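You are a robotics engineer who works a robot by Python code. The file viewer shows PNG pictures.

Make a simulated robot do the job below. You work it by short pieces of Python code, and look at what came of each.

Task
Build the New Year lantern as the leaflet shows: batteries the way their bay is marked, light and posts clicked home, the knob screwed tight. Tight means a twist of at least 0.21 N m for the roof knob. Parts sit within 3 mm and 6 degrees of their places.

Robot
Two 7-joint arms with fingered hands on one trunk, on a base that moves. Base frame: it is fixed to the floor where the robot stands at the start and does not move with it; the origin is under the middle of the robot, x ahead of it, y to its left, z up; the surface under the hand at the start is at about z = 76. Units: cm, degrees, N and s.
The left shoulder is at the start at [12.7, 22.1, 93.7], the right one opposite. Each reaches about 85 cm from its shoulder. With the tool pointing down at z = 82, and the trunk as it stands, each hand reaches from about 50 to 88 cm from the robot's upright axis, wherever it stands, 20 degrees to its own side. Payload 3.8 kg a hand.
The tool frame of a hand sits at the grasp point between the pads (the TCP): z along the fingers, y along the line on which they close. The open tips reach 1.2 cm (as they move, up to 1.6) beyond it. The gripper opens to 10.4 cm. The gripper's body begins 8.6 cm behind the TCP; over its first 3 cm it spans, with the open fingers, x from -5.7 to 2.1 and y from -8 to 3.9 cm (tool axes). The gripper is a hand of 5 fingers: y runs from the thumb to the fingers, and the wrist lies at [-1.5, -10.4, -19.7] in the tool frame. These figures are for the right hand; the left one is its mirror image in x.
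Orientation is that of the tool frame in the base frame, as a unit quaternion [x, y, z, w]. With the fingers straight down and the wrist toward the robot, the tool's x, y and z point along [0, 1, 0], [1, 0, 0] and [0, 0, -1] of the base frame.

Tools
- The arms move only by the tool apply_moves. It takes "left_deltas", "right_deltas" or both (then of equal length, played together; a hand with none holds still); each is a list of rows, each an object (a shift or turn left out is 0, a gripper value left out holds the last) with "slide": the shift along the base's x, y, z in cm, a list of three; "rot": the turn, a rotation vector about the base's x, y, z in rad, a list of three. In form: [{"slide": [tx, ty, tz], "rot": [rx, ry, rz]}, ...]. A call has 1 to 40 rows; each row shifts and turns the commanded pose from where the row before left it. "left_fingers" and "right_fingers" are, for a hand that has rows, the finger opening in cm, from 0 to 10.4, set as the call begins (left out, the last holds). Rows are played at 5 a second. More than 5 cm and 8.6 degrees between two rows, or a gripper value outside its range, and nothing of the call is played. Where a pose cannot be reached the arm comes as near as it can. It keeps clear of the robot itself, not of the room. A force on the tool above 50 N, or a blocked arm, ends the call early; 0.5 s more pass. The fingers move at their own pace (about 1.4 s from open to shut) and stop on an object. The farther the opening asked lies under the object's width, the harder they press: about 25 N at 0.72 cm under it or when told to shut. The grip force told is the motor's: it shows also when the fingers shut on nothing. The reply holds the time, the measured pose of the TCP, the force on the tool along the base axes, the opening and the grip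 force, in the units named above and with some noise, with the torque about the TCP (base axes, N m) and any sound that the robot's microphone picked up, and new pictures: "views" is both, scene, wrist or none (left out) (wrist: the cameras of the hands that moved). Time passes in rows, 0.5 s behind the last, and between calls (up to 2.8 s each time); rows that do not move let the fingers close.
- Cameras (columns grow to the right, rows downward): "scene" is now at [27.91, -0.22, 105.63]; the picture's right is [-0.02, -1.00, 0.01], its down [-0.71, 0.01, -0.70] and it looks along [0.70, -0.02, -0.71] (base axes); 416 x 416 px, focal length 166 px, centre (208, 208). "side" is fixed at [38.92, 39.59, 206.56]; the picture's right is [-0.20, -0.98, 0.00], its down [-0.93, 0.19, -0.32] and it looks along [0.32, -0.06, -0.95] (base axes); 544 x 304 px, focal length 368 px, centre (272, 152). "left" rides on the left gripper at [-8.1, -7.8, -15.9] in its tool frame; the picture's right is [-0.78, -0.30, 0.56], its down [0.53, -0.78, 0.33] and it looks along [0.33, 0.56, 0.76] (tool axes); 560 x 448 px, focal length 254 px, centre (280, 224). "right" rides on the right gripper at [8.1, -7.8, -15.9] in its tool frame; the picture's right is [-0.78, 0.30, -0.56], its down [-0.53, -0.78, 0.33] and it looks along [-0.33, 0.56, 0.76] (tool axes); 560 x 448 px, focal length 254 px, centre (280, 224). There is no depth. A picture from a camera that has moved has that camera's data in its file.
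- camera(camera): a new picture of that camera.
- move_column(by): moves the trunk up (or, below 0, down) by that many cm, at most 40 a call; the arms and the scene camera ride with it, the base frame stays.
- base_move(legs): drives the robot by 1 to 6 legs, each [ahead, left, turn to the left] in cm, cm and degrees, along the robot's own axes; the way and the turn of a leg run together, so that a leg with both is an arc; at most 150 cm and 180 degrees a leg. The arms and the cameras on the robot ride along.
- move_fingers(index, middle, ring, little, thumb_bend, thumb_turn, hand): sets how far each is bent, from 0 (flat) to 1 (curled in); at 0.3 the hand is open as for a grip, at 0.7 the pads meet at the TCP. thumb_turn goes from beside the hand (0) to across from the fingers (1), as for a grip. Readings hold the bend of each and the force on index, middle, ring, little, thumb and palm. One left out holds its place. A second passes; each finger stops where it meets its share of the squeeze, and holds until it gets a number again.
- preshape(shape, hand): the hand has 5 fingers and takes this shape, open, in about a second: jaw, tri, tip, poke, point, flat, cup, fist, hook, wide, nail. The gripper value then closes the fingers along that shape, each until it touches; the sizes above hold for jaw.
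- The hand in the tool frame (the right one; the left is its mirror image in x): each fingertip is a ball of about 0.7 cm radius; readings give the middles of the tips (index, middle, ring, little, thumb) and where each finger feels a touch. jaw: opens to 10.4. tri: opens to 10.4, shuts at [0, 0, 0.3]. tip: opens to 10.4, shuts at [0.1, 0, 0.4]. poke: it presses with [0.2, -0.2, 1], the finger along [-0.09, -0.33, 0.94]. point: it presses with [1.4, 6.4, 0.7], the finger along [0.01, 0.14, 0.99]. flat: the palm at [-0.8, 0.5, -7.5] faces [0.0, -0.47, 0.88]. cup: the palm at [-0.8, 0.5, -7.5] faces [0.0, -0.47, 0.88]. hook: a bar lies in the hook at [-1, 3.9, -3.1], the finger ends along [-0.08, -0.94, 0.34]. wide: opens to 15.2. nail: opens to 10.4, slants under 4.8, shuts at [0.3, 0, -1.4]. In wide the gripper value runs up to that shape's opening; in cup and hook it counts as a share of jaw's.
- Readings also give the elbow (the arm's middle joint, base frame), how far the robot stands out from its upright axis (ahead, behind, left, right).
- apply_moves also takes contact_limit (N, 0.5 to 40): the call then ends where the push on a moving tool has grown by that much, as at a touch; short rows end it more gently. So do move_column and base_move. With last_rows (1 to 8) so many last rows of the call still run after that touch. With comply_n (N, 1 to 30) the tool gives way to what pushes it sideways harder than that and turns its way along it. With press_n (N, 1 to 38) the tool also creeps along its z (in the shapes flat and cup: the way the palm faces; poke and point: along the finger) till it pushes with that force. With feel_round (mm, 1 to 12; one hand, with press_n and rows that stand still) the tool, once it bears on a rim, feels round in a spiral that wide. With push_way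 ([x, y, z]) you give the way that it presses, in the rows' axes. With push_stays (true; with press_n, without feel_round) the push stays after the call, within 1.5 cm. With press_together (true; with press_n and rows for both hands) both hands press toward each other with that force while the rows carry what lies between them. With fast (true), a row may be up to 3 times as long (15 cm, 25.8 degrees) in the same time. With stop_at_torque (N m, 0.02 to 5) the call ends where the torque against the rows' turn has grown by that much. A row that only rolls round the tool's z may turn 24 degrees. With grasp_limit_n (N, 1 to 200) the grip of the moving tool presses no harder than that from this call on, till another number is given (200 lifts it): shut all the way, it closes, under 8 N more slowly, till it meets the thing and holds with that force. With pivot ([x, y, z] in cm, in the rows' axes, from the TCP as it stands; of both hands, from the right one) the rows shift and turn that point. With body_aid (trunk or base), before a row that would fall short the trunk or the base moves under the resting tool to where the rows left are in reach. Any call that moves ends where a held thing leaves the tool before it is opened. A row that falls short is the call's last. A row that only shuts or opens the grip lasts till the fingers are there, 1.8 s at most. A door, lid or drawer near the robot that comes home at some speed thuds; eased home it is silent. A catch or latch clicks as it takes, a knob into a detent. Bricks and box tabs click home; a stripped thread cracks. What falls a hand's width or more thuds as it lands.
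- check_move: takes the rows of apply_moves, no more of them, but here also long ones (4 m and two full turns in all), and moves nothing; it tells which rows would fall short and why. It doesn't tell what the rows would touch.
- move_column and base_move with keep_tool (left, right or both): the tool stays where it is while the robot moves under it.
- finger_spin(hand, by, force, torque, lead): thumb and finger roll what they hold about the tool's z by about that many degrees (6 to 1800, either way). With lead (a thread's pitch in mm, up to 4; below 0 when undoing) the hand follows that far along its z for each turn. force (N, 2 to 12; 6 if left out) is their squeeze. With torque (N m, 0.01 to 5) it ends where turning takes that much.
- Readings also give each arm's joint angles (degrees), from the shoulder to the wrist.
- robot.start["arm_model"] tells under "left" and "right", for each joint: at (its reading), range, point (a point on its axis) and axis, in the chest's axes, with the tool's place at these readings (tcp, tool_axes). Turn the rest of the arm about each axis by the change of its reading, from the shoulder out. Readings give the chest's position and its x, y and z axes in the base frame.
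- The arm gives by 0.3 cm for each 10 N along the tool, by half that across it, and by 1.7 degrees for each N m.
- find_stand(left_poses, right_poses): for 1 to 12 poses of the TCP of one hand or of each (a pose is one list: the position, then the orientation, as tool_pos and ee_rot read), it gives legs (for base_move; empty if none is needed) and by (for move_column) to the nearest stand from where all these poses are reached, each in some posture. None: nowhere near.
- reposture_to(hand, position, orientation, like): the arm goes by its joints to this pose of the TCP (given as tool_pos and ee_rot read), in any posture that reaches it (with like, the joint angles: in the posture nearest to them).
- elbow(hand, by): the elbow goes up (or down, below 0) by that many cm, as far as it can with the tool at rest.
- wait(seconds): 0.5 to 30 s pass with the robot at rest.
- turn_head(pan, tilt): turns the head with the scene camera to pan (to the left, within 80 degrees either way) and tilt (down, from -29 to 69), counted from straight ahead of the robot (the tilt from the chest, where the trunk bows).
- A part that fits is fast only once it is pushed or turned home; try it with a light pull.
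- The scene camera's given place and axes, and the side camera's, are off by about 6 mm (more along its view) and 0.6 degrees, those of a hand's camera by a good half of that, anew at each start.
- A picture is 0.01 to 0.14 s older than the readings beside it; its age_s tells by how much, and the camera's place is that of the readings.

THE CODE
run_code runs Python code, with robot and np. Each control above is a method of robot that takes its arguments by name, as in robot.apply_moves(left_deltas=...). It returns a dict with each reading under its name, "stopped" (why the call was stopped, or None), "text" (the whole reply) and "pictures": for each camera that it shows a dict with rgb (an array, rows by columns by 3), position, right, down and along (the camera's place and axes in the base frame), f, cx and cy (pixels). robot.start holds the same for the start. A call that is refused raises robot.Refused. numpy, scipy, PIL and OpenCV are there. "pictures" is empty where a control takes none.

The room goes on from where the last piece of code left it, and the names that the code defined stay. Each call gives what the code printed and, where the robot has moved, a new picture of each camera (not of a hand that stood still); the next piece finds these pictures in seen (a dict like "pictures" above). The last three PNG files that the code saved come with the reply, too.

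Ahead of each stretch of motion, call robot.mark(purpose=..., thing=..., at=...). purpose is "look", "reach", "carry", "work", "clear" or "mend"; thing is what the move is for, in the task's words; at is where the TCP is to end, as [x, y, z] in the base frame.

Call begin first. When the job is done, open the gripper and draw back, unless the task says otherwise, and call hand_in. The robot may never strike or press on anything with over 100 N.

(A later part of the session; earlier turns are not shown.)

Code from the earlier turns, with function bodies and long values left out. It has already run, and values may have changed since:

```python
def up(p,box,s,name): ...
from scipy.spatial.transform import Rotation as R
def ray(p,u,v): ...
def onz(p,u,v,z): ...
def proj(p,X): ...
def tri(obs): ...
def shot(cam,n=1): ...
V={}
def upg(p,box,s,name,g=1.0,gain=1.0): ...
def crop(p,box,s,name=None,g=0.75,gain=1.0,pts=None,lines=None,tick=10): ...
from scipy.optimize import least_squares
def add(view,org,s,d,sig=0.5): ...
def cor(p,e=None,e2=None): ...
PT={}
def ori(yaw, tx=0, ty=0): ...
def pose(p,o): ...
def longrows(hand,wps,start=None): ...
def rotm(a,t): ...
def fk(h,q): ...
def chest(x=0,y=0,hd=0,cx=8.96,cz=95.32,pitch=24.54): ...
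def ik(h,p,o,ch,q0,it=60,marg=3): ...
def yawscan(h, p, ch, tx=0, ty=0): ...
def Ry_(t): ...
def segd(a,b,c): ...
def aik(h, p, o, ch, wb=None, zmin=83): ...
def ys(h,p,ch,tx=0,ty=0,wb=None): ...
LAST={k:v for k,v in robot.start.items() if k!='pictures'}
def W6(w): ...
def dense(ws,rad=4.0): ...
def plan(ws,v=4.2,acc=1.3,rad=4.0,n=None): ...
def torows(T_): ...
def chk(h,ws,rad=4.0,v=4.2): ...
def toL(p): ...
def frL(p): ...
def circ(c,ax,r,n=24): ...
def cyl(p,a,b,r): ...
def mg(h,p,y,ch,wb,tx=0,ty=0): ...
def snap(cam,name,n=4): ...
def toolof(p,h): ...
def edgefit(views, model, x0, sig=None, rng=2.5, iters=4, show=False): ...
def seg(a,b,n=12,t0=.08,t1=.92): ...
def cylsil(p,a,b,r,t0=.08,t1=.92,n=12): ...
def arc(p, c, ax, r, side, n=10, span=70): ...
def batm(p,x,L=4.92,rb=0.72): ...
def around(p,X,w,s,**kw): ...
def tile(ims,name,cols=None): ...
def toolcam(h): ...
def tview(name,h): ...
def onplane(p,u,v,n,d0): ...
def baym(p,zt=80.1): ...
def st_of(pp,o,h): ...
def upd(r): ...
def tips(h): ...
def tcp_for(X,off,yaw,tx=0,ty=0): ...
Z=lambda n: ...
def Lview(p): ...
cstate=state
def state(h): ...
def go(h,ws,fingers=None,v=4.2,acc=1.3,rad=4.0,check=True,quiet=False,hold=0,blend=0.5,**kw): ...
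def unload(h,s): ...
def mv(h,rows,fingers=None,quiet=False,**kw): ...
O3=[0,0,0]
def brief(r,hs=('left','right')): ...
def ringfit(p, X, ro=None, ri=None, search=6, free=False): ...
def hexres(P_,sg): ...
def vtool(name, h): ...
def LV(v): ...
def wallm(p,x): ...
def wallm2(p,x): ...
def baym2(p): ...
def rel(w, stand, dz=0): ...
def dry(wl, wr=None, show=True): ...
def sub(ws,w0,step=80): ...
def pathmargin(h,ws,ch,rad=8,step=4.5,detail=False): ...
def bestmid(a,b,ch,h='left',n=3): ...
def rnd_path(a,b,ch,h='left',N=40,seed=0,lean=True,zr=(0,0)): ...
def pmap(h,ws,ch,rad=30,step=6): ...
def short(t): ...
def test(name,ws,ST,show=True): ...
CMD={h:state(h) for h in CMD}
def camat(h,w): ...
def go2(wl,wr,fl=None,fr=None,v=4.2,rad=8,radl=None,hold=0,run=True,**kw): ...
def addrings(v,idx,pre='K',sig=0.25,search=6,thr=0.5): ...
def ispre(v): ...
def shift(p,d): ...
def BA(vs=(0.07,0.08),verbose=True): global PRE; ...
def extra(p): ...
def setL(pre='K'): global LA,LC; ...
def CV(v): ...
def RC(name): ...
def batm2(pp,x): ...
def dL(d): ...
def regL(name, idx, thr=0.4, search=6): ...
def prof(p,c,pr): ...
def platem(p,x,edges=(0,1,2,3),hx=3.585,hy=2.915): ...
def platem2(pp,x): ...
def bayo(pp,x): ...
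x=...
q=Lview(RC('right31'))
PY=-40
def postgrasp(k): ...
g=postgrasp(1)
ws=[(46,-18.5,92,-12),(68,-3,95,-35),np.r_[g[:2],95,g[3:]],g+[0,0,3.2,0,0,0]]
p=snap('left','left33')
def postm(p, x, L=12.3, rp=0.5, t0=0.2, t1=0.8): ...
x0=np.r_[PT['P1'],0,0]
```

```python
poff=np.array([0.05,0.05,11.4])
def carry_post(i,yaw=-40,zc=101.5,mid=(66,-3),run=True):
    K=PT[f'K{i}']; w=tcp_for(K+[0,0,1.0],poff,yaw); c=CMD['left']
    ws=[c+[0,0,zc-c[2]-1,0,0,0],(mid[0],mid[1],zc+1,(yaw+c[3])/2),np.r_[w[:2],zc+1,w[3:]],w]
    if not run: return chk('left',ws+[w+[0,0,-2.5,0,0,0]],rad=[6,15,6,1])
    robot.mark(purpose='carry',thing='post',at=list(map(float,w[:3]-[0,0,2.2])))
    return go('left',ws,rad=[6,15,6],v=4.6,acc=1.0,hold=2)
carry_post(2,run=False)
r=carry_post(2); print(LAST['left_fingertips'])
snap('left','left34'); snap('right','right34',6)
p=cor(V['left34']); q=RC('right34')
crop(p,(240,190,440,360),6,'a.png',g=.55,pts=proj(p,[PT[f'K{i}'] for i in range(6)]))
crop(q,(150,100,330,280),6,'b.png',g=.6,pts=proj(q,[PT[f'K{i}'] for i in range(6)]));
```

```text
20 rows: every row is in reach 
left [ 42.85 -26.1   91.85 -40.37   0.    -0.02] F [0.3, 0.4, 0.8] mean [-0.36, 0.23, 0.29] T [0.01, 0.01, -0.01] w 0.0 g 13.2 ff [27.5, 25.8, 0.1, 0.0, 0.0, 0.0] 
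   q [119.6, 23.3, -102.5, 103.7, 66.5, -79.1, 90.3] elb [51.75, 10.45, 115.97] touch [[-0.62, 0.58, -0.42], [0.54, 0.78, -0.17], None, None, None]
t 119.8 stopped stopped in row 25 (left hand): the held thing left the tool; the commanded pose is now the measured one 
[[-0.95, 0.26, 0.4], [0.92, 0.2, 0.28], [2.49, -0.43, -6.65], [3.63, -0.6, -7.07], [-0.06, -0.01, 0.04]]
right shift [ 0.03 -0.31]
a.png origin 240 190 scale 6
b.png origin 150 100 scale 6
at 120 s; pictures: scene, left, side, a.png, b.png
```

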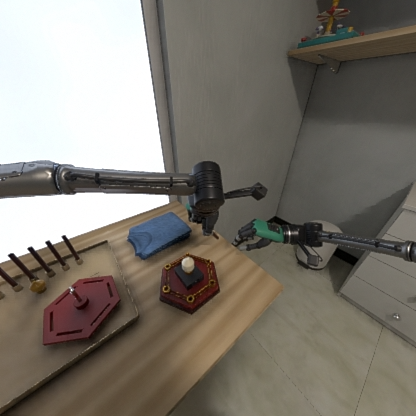

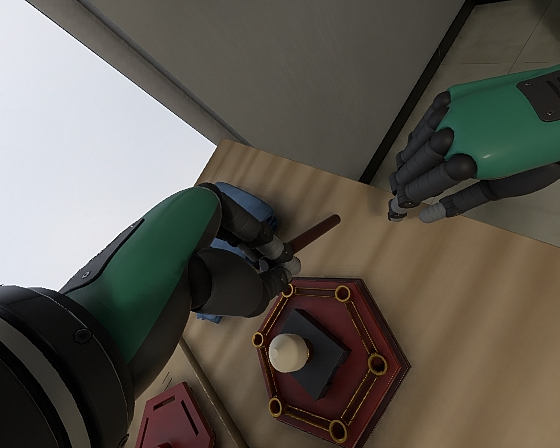

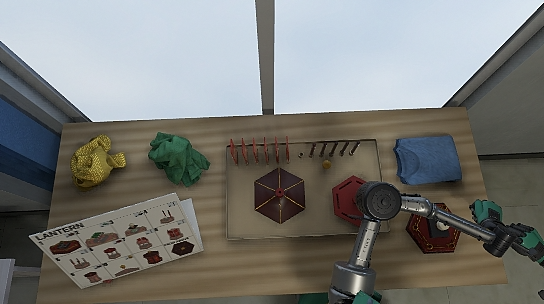

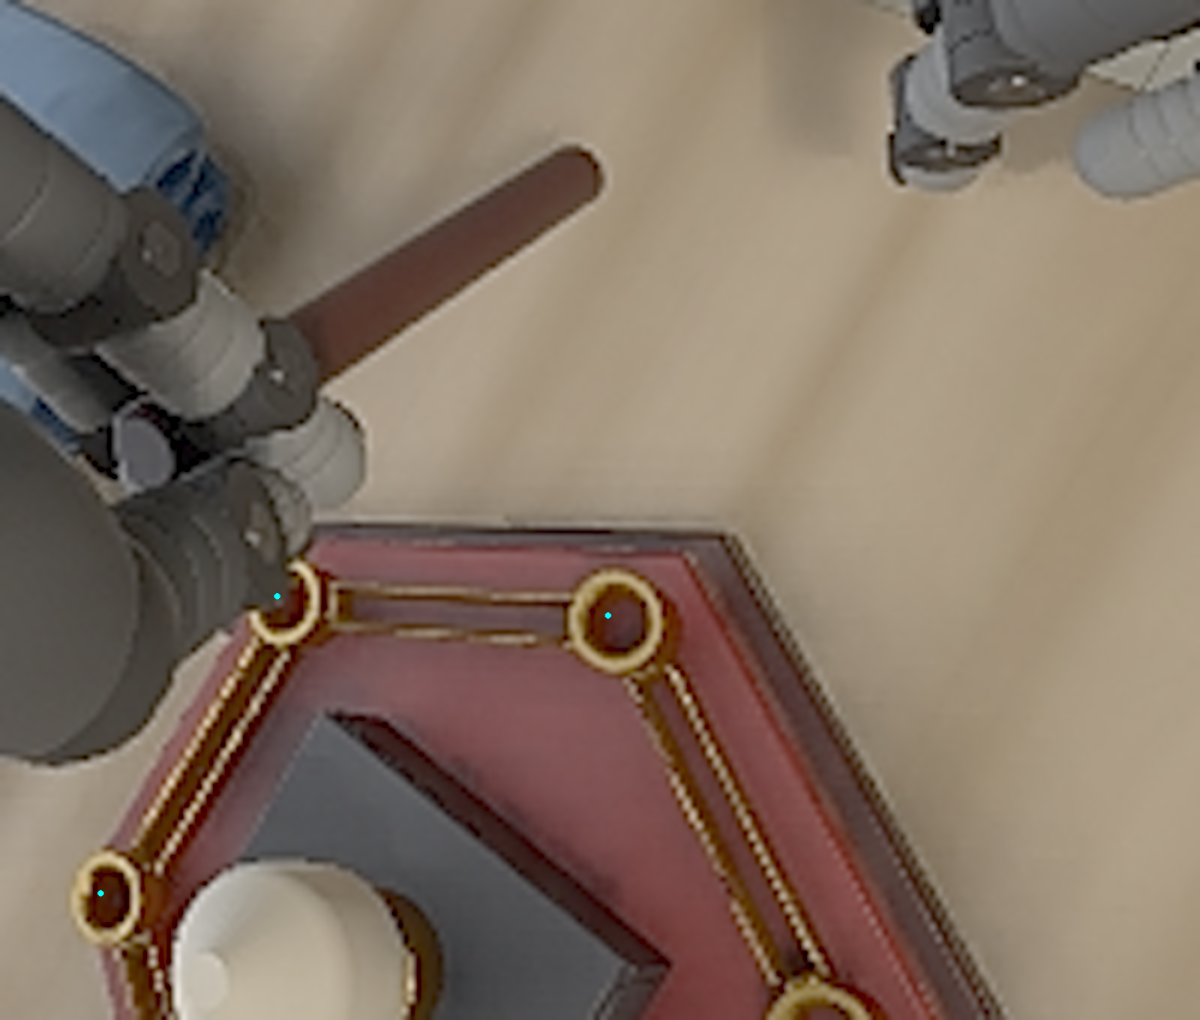

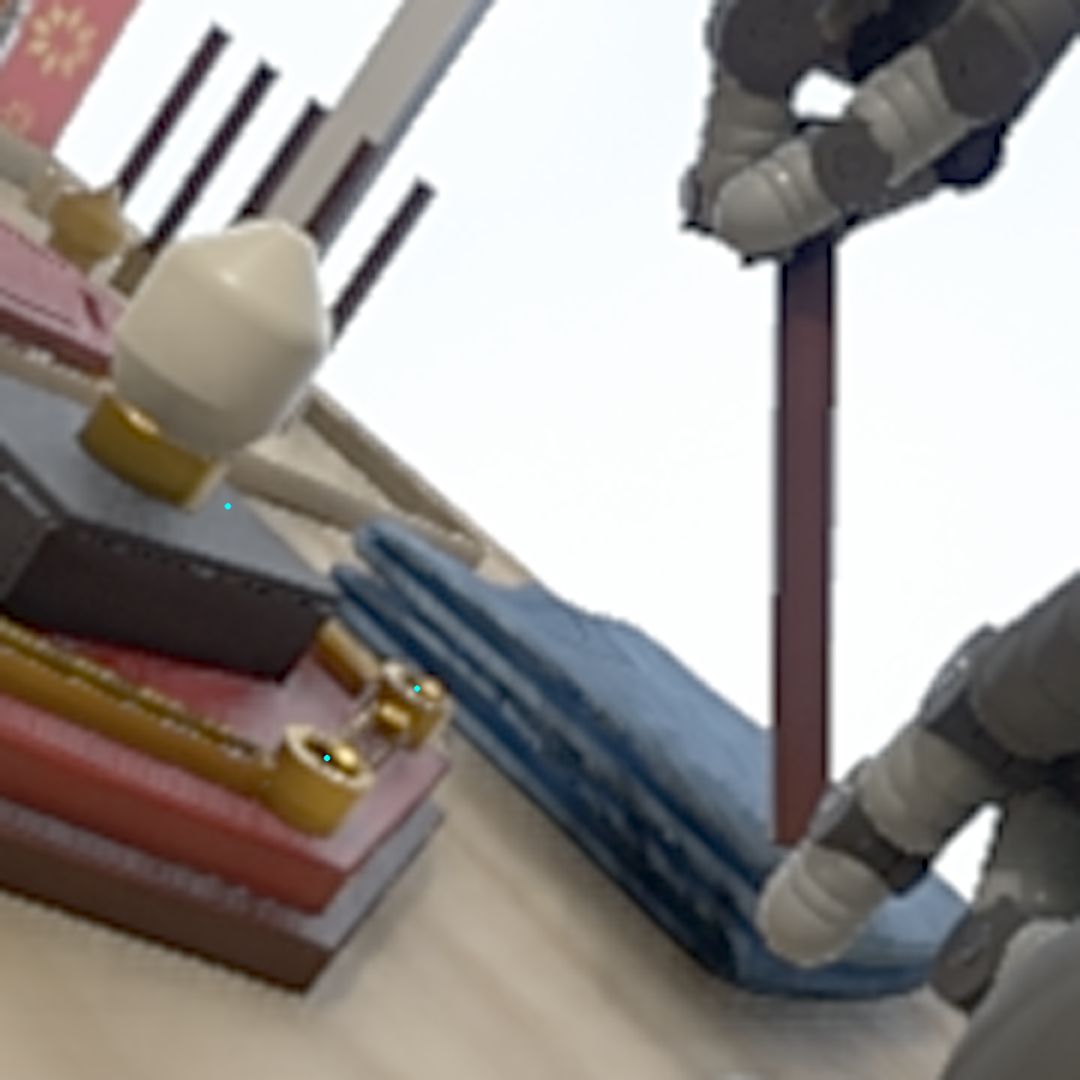

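```python
p=regL('left34',[0,2,3,4,5]); s=vtool('left34','left'); o=ori(*s[3:])
top,e1=tri([(p,240+145/6,190+452/6),(q,150+810/6,100+128/6)]); bot,e2=tri([(p,240+575/6,190+175/6),(q,150+800/6,100+848/6)])
print(top,e1,bot,e2,np.linalg.norm(top-bot)); print(o.inv().apply(top-s[:3]),o.inv().apply(bot-s[:3]))
RP=0.55
def rodm(pp,x):
    a,b=np.array(x[:3]),np.array(x[3:6]); t0,t1=RR[pp['cam']]
    return cylsil(pp,a,b,x[6] if len(x)>6 else RP,t0,t1,14)+([arc(pp,b,b-a,(x[6] if len(x)>6 else RP)-.03,1,8,60)] if pp['cam'] in RE else [])
RR={'left':(.35,.95),'right':(.25,.9)}; RE=['left']
x=edgefit([p,q],rodm,np.r_[top,bot,.55],sig=[.1]*6+[.1],rng=1.5); a,b=x[:3],x[3:6]; d=(b-a)/np.linalg.norm(b-a); print(np.linalg.norm(b-a),o.inv().apply(d),o.inv().apply(b-s[:3]))
tile([around(p,(a+b)/2,60,6,lines=rodm(p,x),g=.6),around(q,(a+b)/2,72,5,lines=rodm(q,x),g=.6)],'a.png',2)
dt=o.inv().apply(d); bt=o.inv().apply(b-s[:3])
def upright(dt):
    # lean (tx,ty) that makes tool direction dt point straight down
    f=lambda t:(R.from_euler('XY',t,degrees=True).apply(dt))[:2]
    return least_squares(f,[0,0]).x
tl=upright(dt); print(tl)
w=tcp_for(PT['K2']+[0,0,1.0],bt,-40,*tl); print(w)
chk('left',[w+[0,0,1.5,0,0,0],w,w+[0,0,-2.3,0,0,0]],rad=1)
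```

```text
left34 5 rings; corr [-0.13 -0.07  0.02  0.03 -0.06 -0.01] res 0.16
[ 43.89 -26.17  93.17] [array([-0. , -0.7]), array([-0.5, -0.2])] [ 45.27 -33.44  83.21] [array([ 0., -0.]), array([-0., -0.])] 12.406397502639368
[ 0.56  0.8  -1.24] [-4.08  6.56  8.73]
fit [ 43.71 -26.22  93.2   45.24 -33.46  83.19   0.56] med res 0.11 n 64
12.439507293213337 [-0.36  0.47  0.8 ] [-4.11  6.55  8.74]
[28.03 24.29]
[ 42.01 -25.26  92.09 -40.    28.03  24.29]
6 rows: every row is in reach
at 120 s; pictures: scene, side, a.png
```

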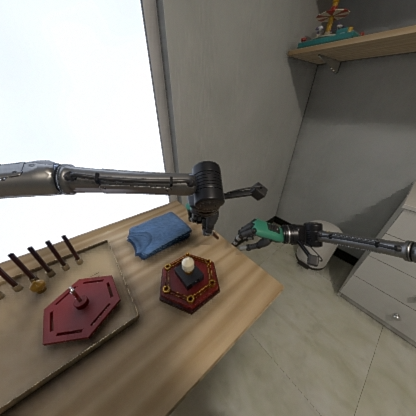

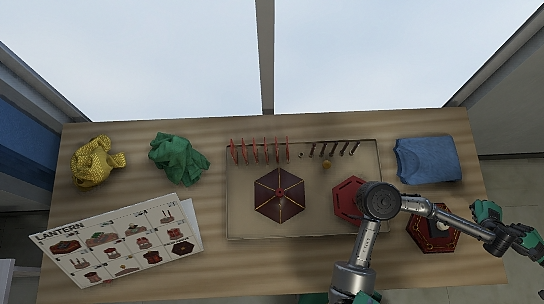

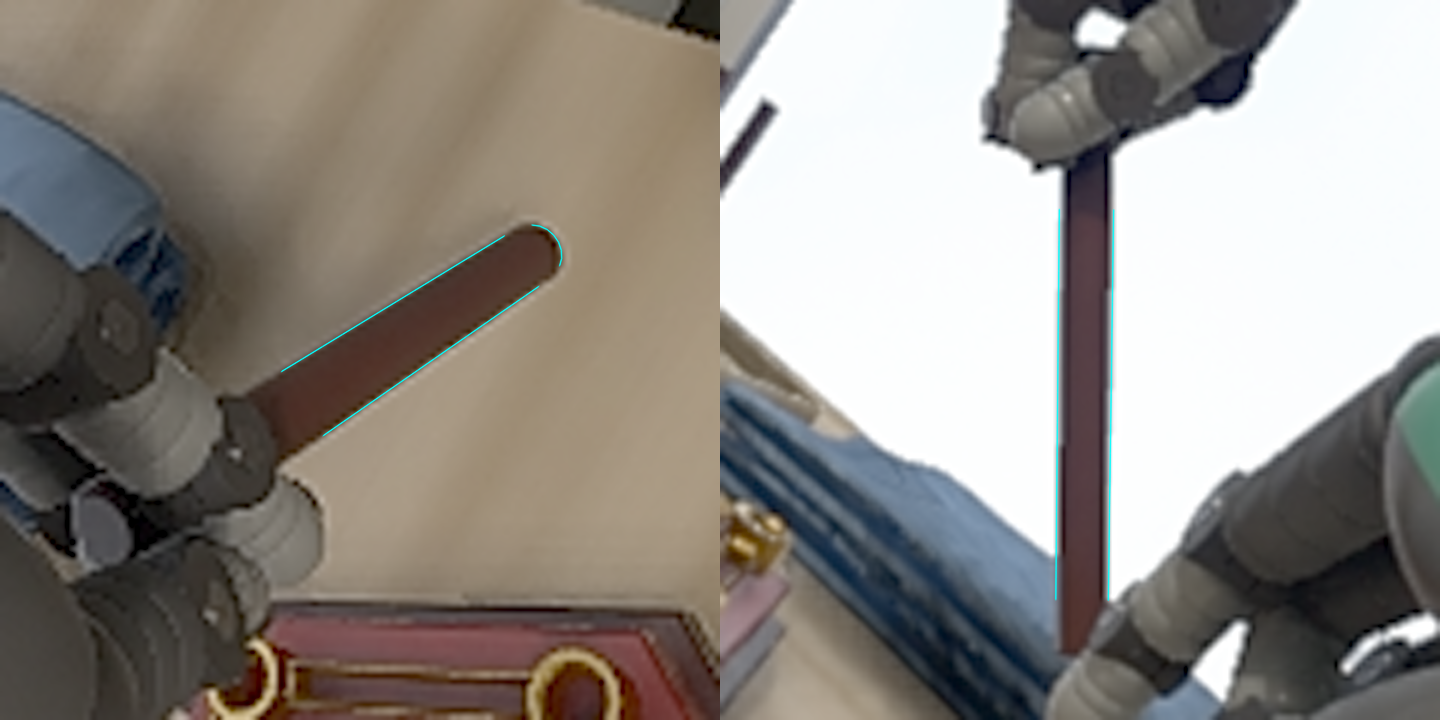

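```python
robot.mark(purpose='mend',thing='post',at=list(map(float,w[:3]-[0,0,2.2])))
CMD['left']=s.copy()
r=go('left',[w+[0,0,1.2,0,0,0],w],v=2.6,acc=0.8,rad=1,hold=2); print(LAST['left_fingertips'])
snap('left','left35'); snap('right','right35',6)
p=regL('left35',[0,1,3,4,5]); q=RC('right35'); s=vtool('left35','left'); o=ori(*s[3:])
b=s[:3]+o.apply(bt); a=b-o.apply(dt)*12.42
tile([around(p,(a+b)/2,70,5,lines=rodm(p,np.r_[a,b]),g=.6),around(q,(a+b)/2,70,5,lines=rodm(q,np.r_[a,b]),g=.6)],'a.png',2)
```

```text
err [ 0.02 -0.09 -0.14  0.06 -0.22  0.19]
left [ 42.03 -25.35  91.95 -39.94  27.81  24.48] F [0.0, 0.2, 0.1] mean [-0.07, -0.46, -0.31] T [-0.02, -0.01, -0.03] w 0.0 g 13.5 ff [1.0, 4.0, 0.1, 0.0, 0.0, 0.0] 
   q [117.0, 2.2, -102.0, 66.8, 90.2, -99.5, 54.7] elb [45.23, 2.02, 114.97] touch [[-0.52, 0.92, -0.96], [0.54, 1.39, -0.57], None, None, None]
t 122.7 stopped None 
[[-0.83, 0.28, 0.38], [1.01, 0.09, 0.25], [2.49, -0.43, -6.65], [3.63, -0.6, -7.07], [-0.08, -0.12, -0.08]]
left35 4 rings; corr [-0.13 -0.06  0.02  0.03 -0.04  0.01] res 0.26
right shift [ 0.16 -0.61]
at 123 s; pictures: scene, left, side, a.png
```

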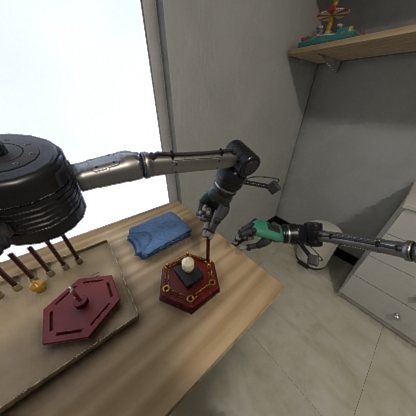

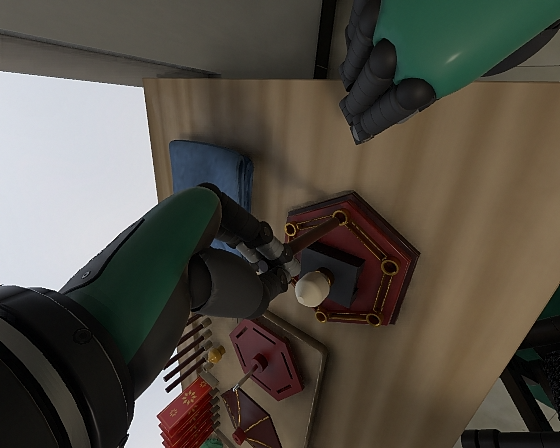

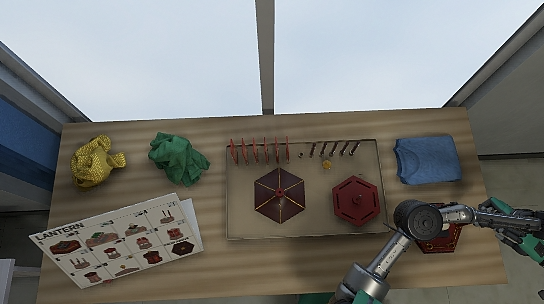

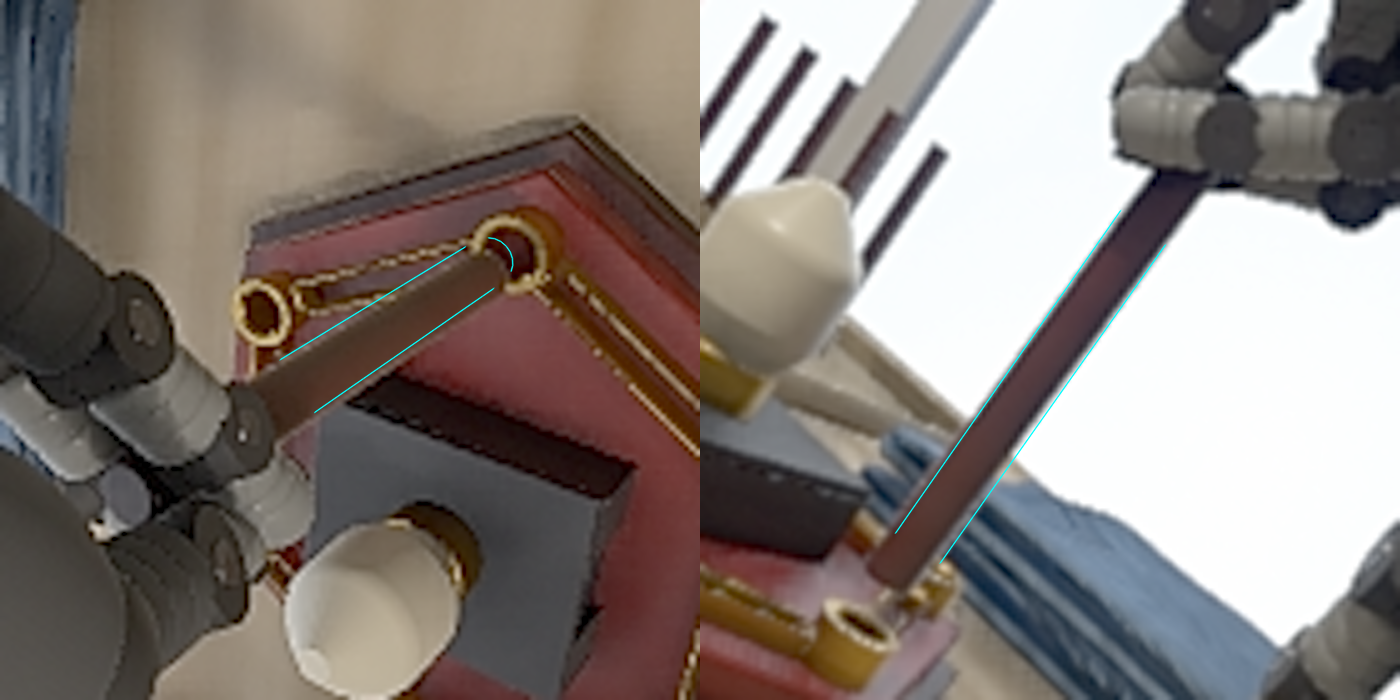

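```python
RR={'left':(.4,.9),'right':(.2,.92)}; RE=[]
def rodm2(pp,x):
    L=rodm(pp,x); a,b=np.array(x[:3]),np.array(x[3:6])
    if pp['cam']=='right': L=L+[arc(pp,b,b-a,RP-.05,1,8,60)]
    return L
def fitpost(views,a,b,rng=2.0):
    def m(pp,x):
        d=np.array([x[3],x[4],0.]); d[2]=np.sqrt(12.42**2-d@d); return rodm2(pp,np.r_[x[:3]+d,x[:3]])
    x=edgefit(views,m,np.r_[b,(a-b)[:2]],sig=[.5,.5,.4,1,1],rng=rng); d=np.array([x[3],x[4],0.]); d[2]=np.sqrt(12.42**2-d@d); return x[:3]+d,x[:3]
a,b=fitpost([p,q],a+[0,.2,0],b+[0,.2,0]); print('bottom-socket',b-PT['K2'],'lean',a-b,'top in tool',o.inv().apply(a-s[:3]))
tile([around(p,b,35,10,lines=rodm2(p,np.r_[a,b])+[proj(p,circ(b,[0,0,1],.55))],g=.5),around(q,b,35,10,lines=rodm2(q,np.r_[a,b])+[proj(q,circ(PT['K2'],[0,0,1],.6))],g=.6),around(p,a,50,7,g=.5,lines=[proj(p,circ(a,[0,0,1],.55))]),around(q,a,50,7,g=.6,lines=[proj(q,circ(a,[0,0,1],.55))])],'a.png',2)
```

```text
fit [ 42.78 -26.04  80.42  -0.72  -0.75] med res 0.2 n 53
bottom-socket [-0.08  0.13  0.94] lean [-0.72 -0.75 12.38] top in tool [-0.49  0.48 -1.54]
at 123 s; pictures: a.png
```

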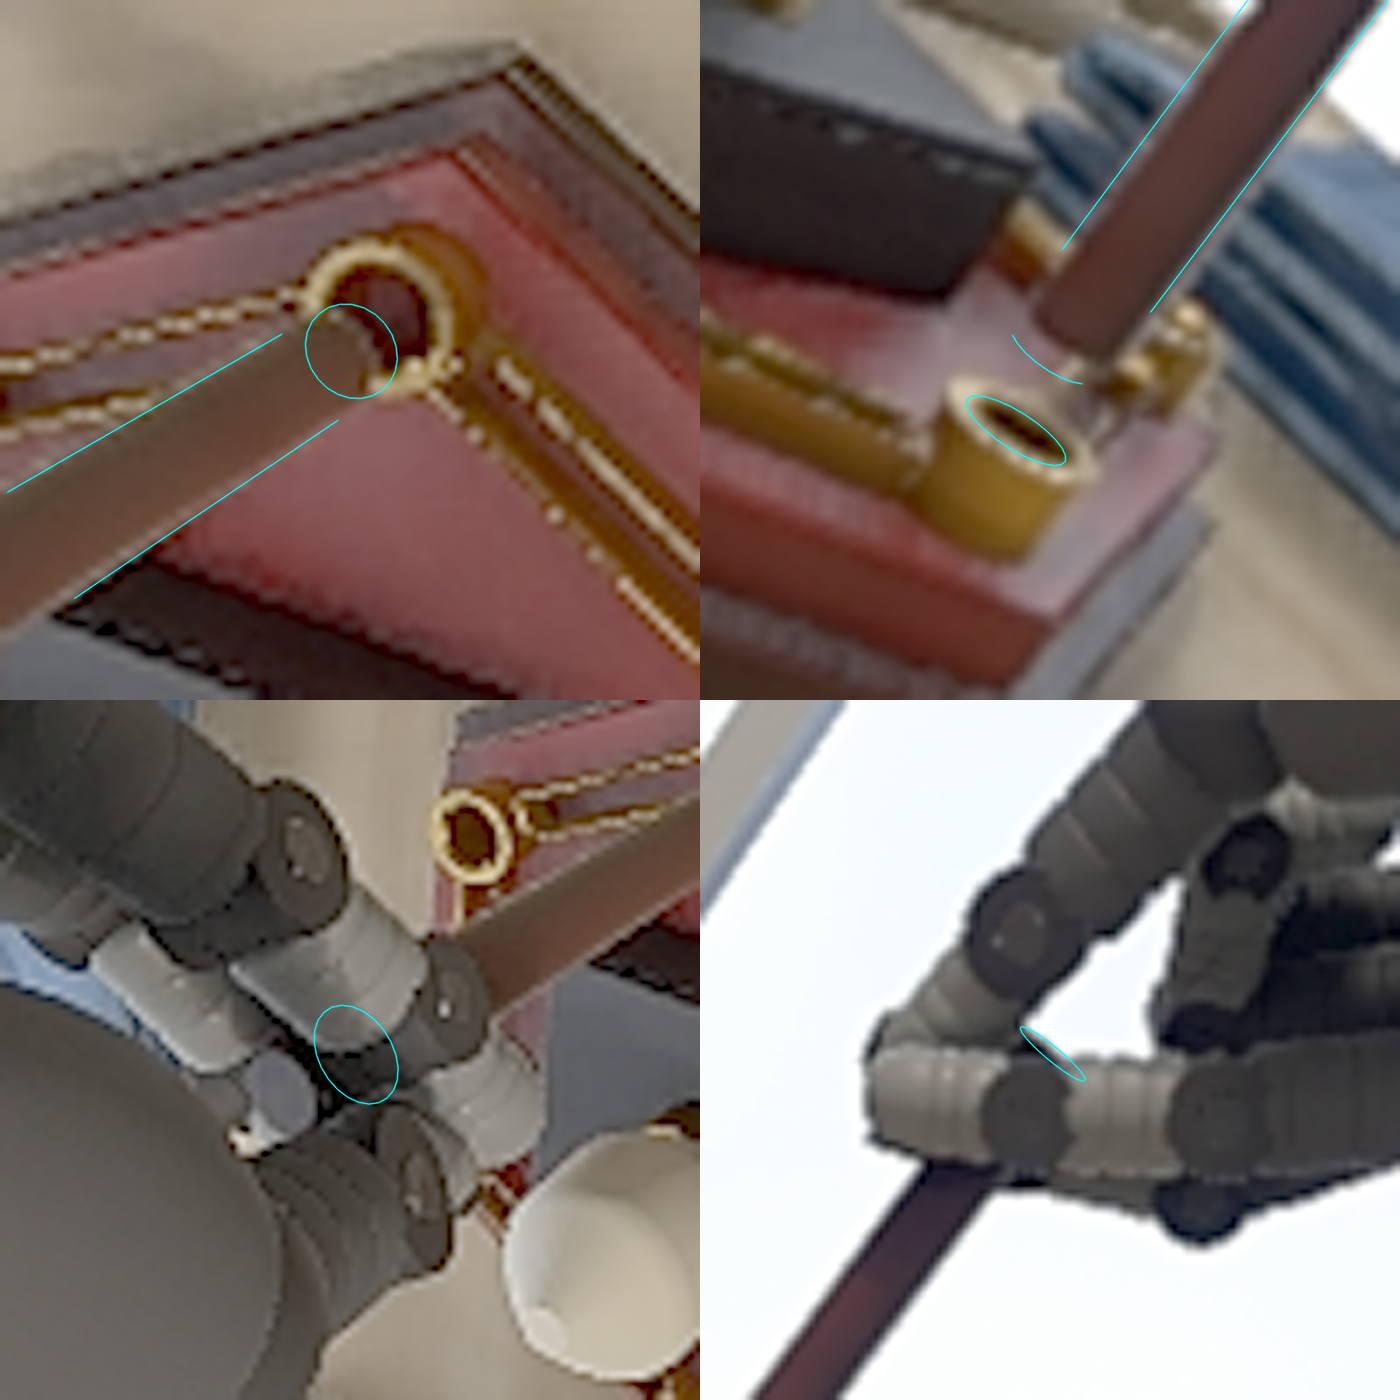

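```python
def px(p,X,w,s,u,v):
    c=proj(p,X); return max(int(c[0]-w),0)+u/s,max(int(c[1]-w),0)+v/s
b2_,e=tri([(p,*px(p,b,35,10,333,362)),(q,*px(q,b,35,10,378,332))]); a2_,e2=tri([(p,*px(p,a,50,7,278,400)),(q,*px(q,a,50,7,338,350))])
print(b2_-PT['K2'],e,a2_-b2_,e2,np.linalg.norm(a2_-b2_),'top in tool',o.inv().apply(a2_-s[:3]))
RE=['left']
x=edgefit([p,q],lambda pp,x:rodm2(pp,np.r_[a2_,x]),b2_,rng=1.0); print(x-PT['K2'])
sc=snap('scene','scene35')
tile([around(p,b,35,10,lines=rodm2(p,np.r_[a2_,x])+[proj(p,circ(PT['K2'],[0,0,1],.6))],g=.5),around(q,b,35,10,lines=rodm2(q,np.r_[a2_,x])+[proj(q,circ(PT['K2'],[0,0,1],.6))],g=.6),around(sc,(a+b)/2,25,14,lines=cylsil(sc,a2_,x,.55,0,1),g=.6)],'a.png',2)
```

```text
[-0.    0.13  1.26] [array([-0.1, -0.4]), array([-0.3, -0.3])] [ 0.22  0.   12.18] [array([-0.1, -0.2]), array([-0.1, -0.1])] 12.180577385078811 top in tool [ 0.73  0.69 -1.27]
fit [ 42.84 -25.99  80.63] med res 0.2 n 46
[-0.02  0.18  1.15]
at 123 s; pictures: a.png
```

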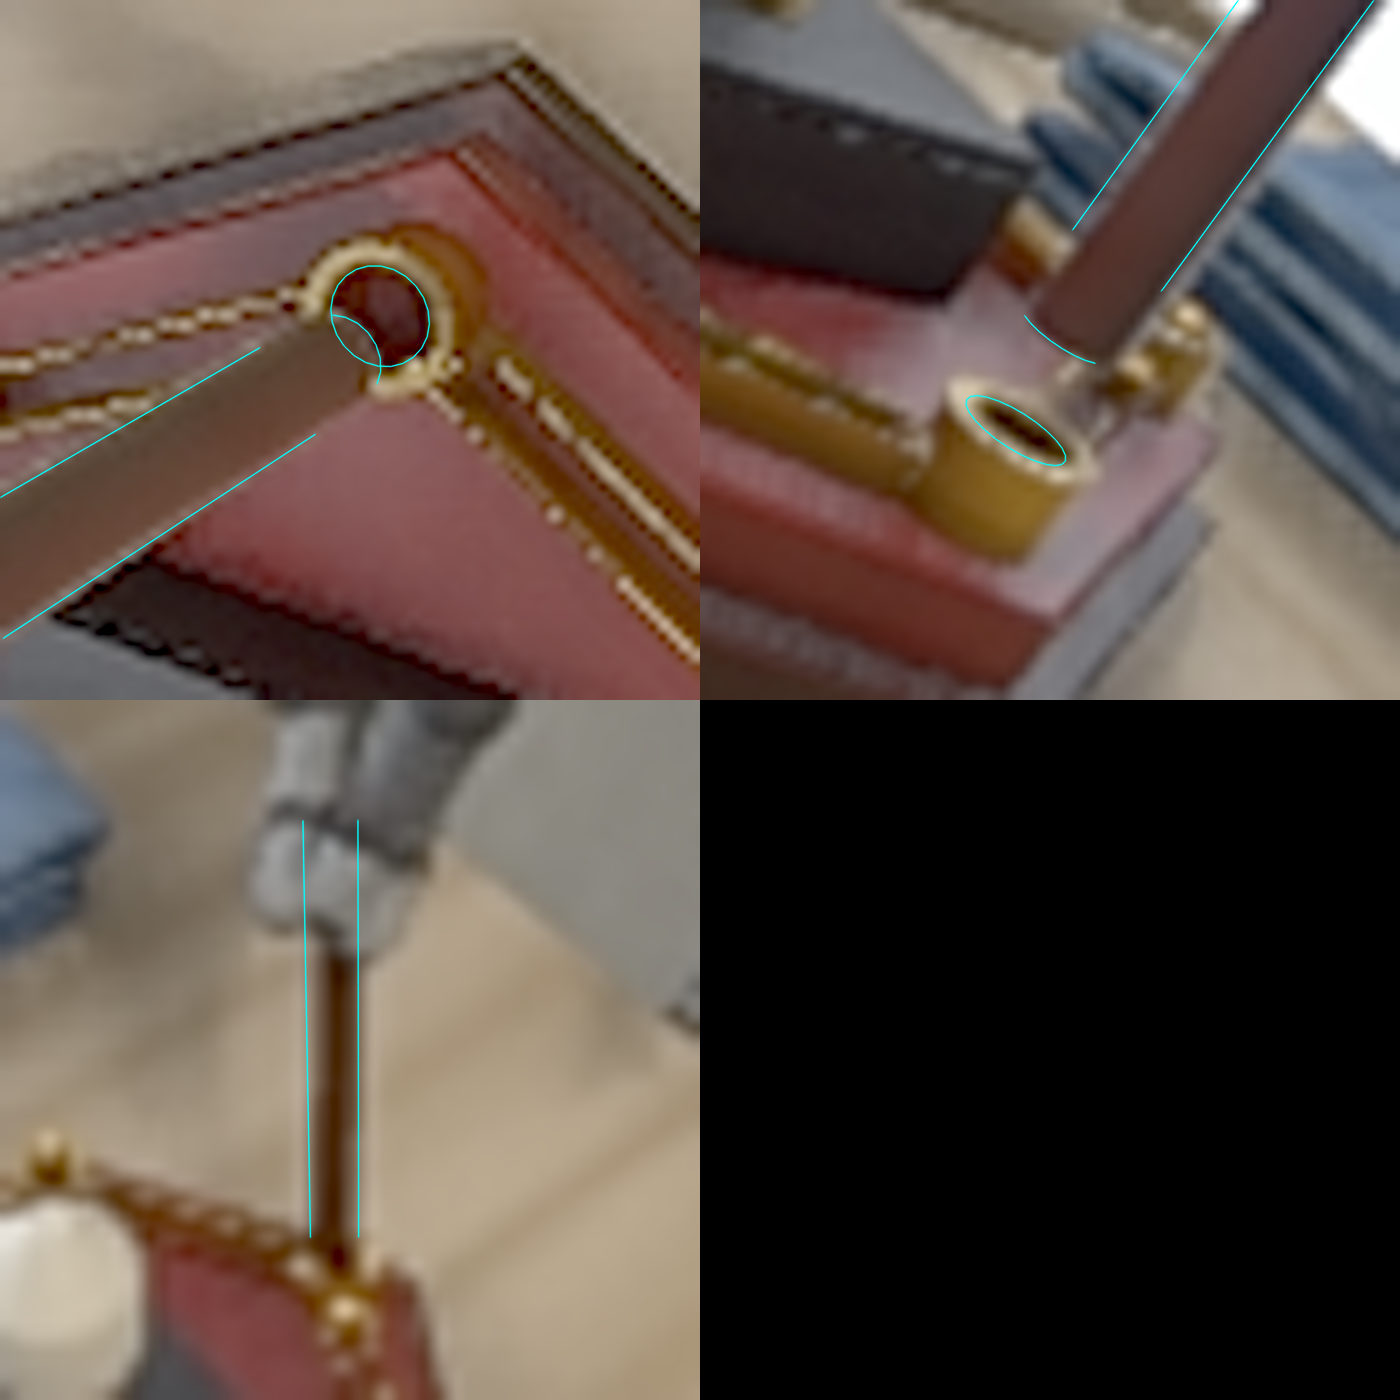

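```python
r=mv('left',[[0.02,-0.16,-0.3],[0,0,-0.45],[0,0,-0.35],[0,0,-0.3],[0,0,-0.3],[0,0,-0.3],O3,O3]); print(LAST['left_fingertips'])
snap('left','left36'); snap('right','right36',6)
p=regL('left36',[0,1,3,4,5]); q=RC('right36'); K=PT['K2']
tile([around(p,K+[0,0,5],70,5,g=.55),around(q,K+[0,0,6],70,5,lines=[proj(q,circ(K+[0,0,z_],[0,0,1],.55)) for z_ in (0,11.2)],g=.6)],'a.png',2)
```

```text
left [ 42.03 -25.44  89.95 -40.08  27.84  24.15] F [0.3, -0.1, 0.3] mean [-0.14, -0.09, 0.1] T [0.0, -0.02, -0.03] w 0.0 g 13.8 ff [1.8, 1.1, 0.0, 0.0, 0.1, 0.0] 
   q [115.1, 2.2, -102.6, 67.0, 88.8, -97.9, 55.4] elb [45.23, 1.59, 113.68] touch [[-0.62, 0.74, -1.01], [0.39, 1.32, -0.64], None, None, None]
t 124.8 stopped None 
[[-1.01, -0.05, 0.25], [0.97, -0.02, 0.3], [2.49, -0.43, -6.65], [3.63, -0.6, -7.07], [0.0, -0.03, 0.11]]
left36 4 rings; corr [-0.19 -0.01 -0.    0.   -0.05  0.01] res 0.28
right shift [ 0.05 -0.34]
at 125 s; pictures: scene, left, side, a.png
```

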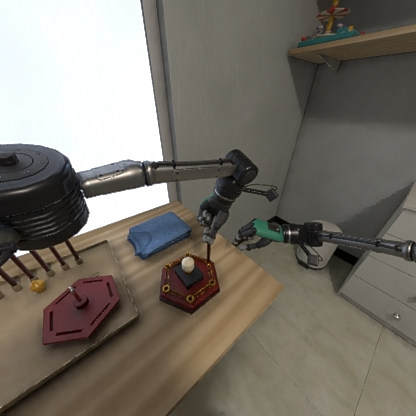

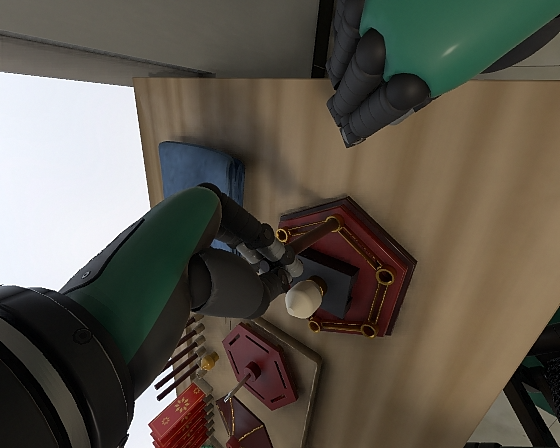

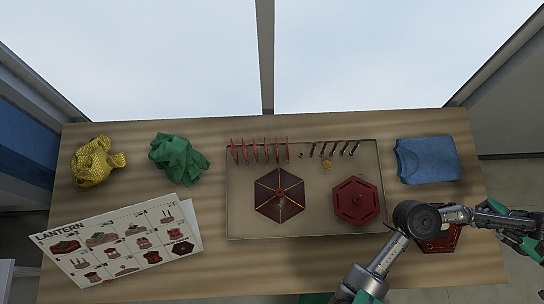

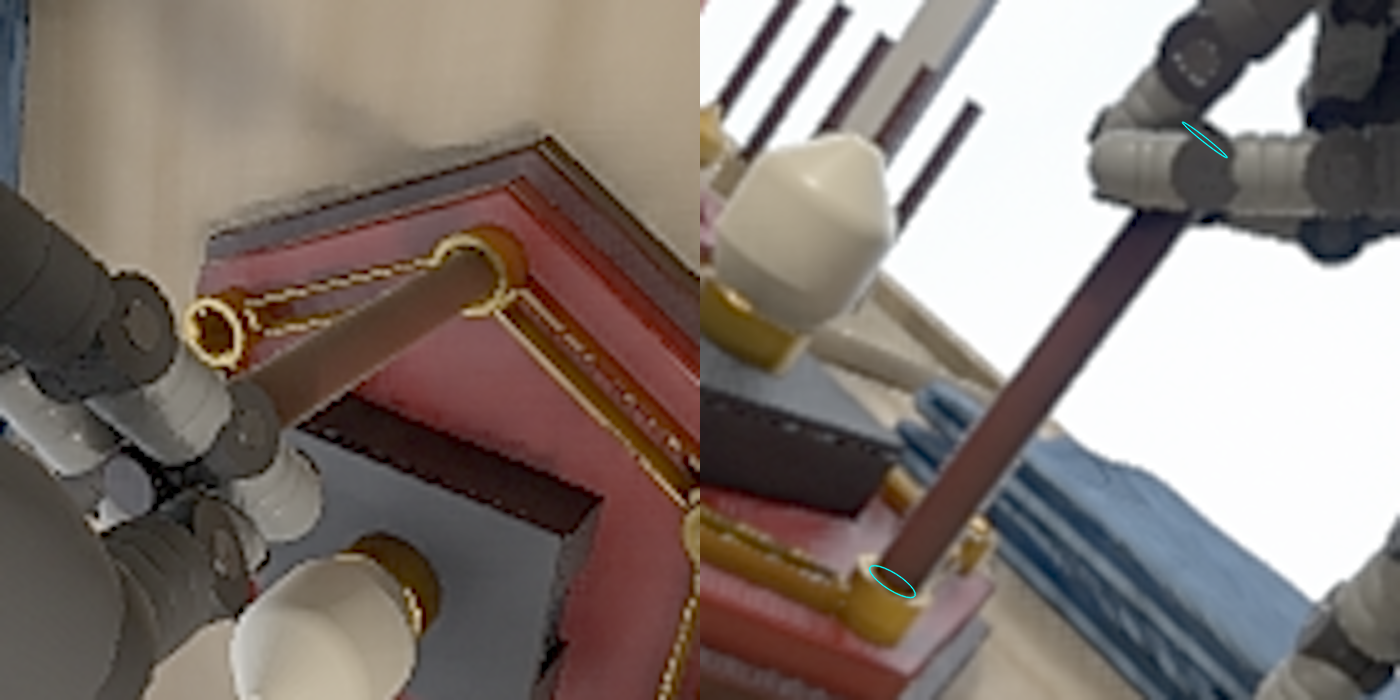

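```python
print(LAST['left_bend'])
r=mv('left',[[0,0,-0.25]],quiet=True)
r=upd(robot.move_fingers(middle=0.55,hand='left')); brief(r,['left']); print(LAST['left_fingertips'],LAST['left_bend'])
snap('left','left37'); snap('right','right37',6)
p=regL('left37',[0,1,3,4,5]); q=RC('right37'); K=PT['K2']
tile([around(p,K+[0,0,5],70,5,g=.55),around(q,K+[0,0,6],70,5,lines=[proj(q,circ(K+[0,0,z_],[0,0,1],.55)) for z_ in (0,11.2)],g=.6)],'a.png',2)
```

```text
[0.71, 0.72, 1.0, 1.0, 0.73, 1.0]
left [ 42.08 -25.26  89.7  -39.89  27.8   24.44] F [-0.7, 3.3, 0.8] mean [-0.24, 2.98, 1.49] T [0.07, -0.12, 0.04] w 0.0 g 4.1 ff [3.0, 5.5, 0.0, 0.1, 0.0, 0.0] 
   q [114.8, 2.2, -102.8, 67.1, 88.7, -97.9, 55.6] elb [45.28, 1.63, 113.72] touch [[-0.29, 0.7, -1.24], [-0.05, 2.19, 0.5], None, None, None]
t 126.8 stopped None {'heard': 'snap'}
[[-0.7, 0.03, 0.3], [0.53, 2.36, 0.73], [2.49, -0.43, -6.65], [3.63, -0.6, -7.07], [0.34, 0.51, -0.24]] [0.71, 0.56, 1.0, 1.0, 0.75, 1.0]
left37 4 rings; corr [-0.16  0.07  0.   -0.02 -0.05  0.03] res 0.17
right shift [0.77 0.74]
at 127 s; pictures: scene, side, a.png
```

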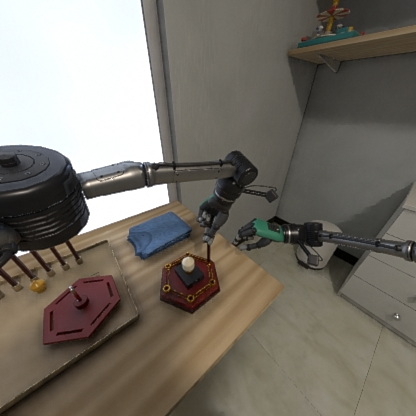

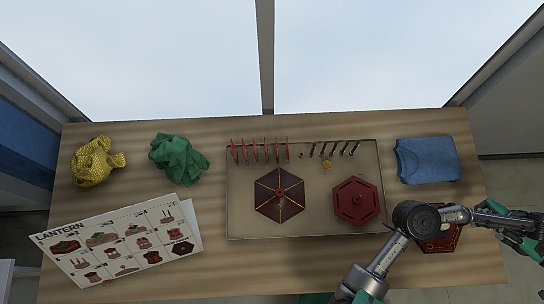

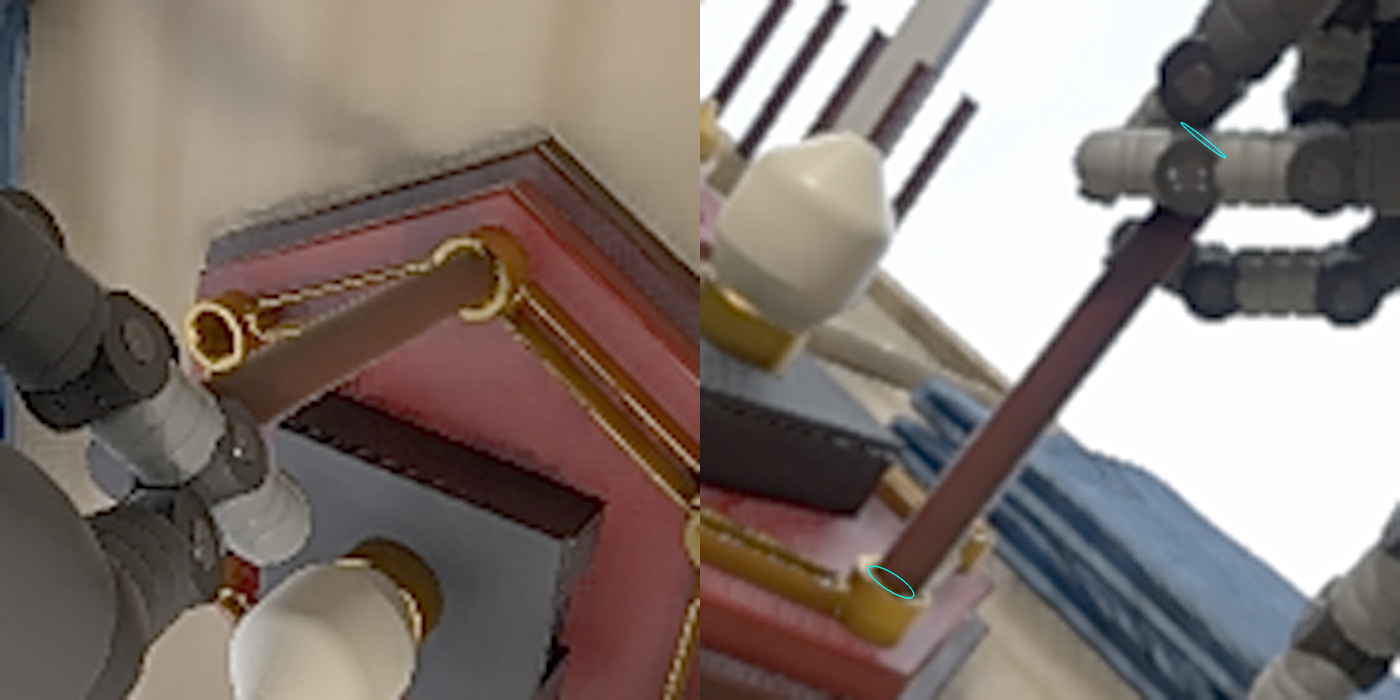

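```python
r=mv('left',[[-0.05,0.3,0],[-0.05,0.25,0],O3,O3])
r=upd(robot.move_fingers(middle=0.38,hand='left')); brief(r,['left']); print(LAST['left_fingertips'],LAST['left_bend'])
snap('left','left38'); snap('right','right38',6)
p=regL('left38',[0,1,3,4,5]); q=RC('right38'); K=PT['K2']
tile([around(p,K+[0,0,5],70,5,g=.55),around(q,K+[0,0,6],70,5,lines=cylsil(q,K,K+[0,0,11.2],.55,0,1),g=.6)],'a.png',2)
```

```text
left [ 41.99 -24.89  89.74 -40.03  27.72  24.36] F [-2.2, 2.1, 1.1] mean [-1.35, 1.55, -0.36] T [0.05, -0.11, 0.05] w 0.0 g 6.9 ff [6.6, 6.0, 0.0, 0.1, 0.0, 0.0] 
   q [114.9, 3.1, -102.7, 69.0, 88.6, -97.9, 56.5] elb [45.71, 2.24, 113.54] touch [[-0.35, 0.74, -1.75], [-0.05, 2.3, -0.04], None, None, None]
t 128.1 stopped None 
left [ 41.83 -24.95  89.68 -40.16  27.85  24.34] F [-3.8, 0.6, -1.3] mean [-2.48, 2.06, -0.46] T [0.0, -0.04, -0.01] w 0.13 g 0.0 ff [0.0, 0.0, 0.1, 0.0, 0.1, 0.1] 
   q [114.9, 3.0, -102.7, 69.0, 88.7, -97.8, 56.4] elb [45.66, 1.88, 113.79] touch None
t 129.4 stopped None 
[[-0.29, -0.49, 0.13], [0.68, 5.05, 0.58], [2.49, -0.43, -6.65], [3.63, -0.6, -7.07], [0.48, 0.83, -0.38]] [0.73, 0.36, 1.0, 1.0, 0.76, 1.0]
left38 4 rings; corr [-0.04  0.04  0.02  0.05 -0.01  0.17] res 0.45
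right shift [1.33 0.73]
at 129 s; pictures: scene, left, side, a.png
```

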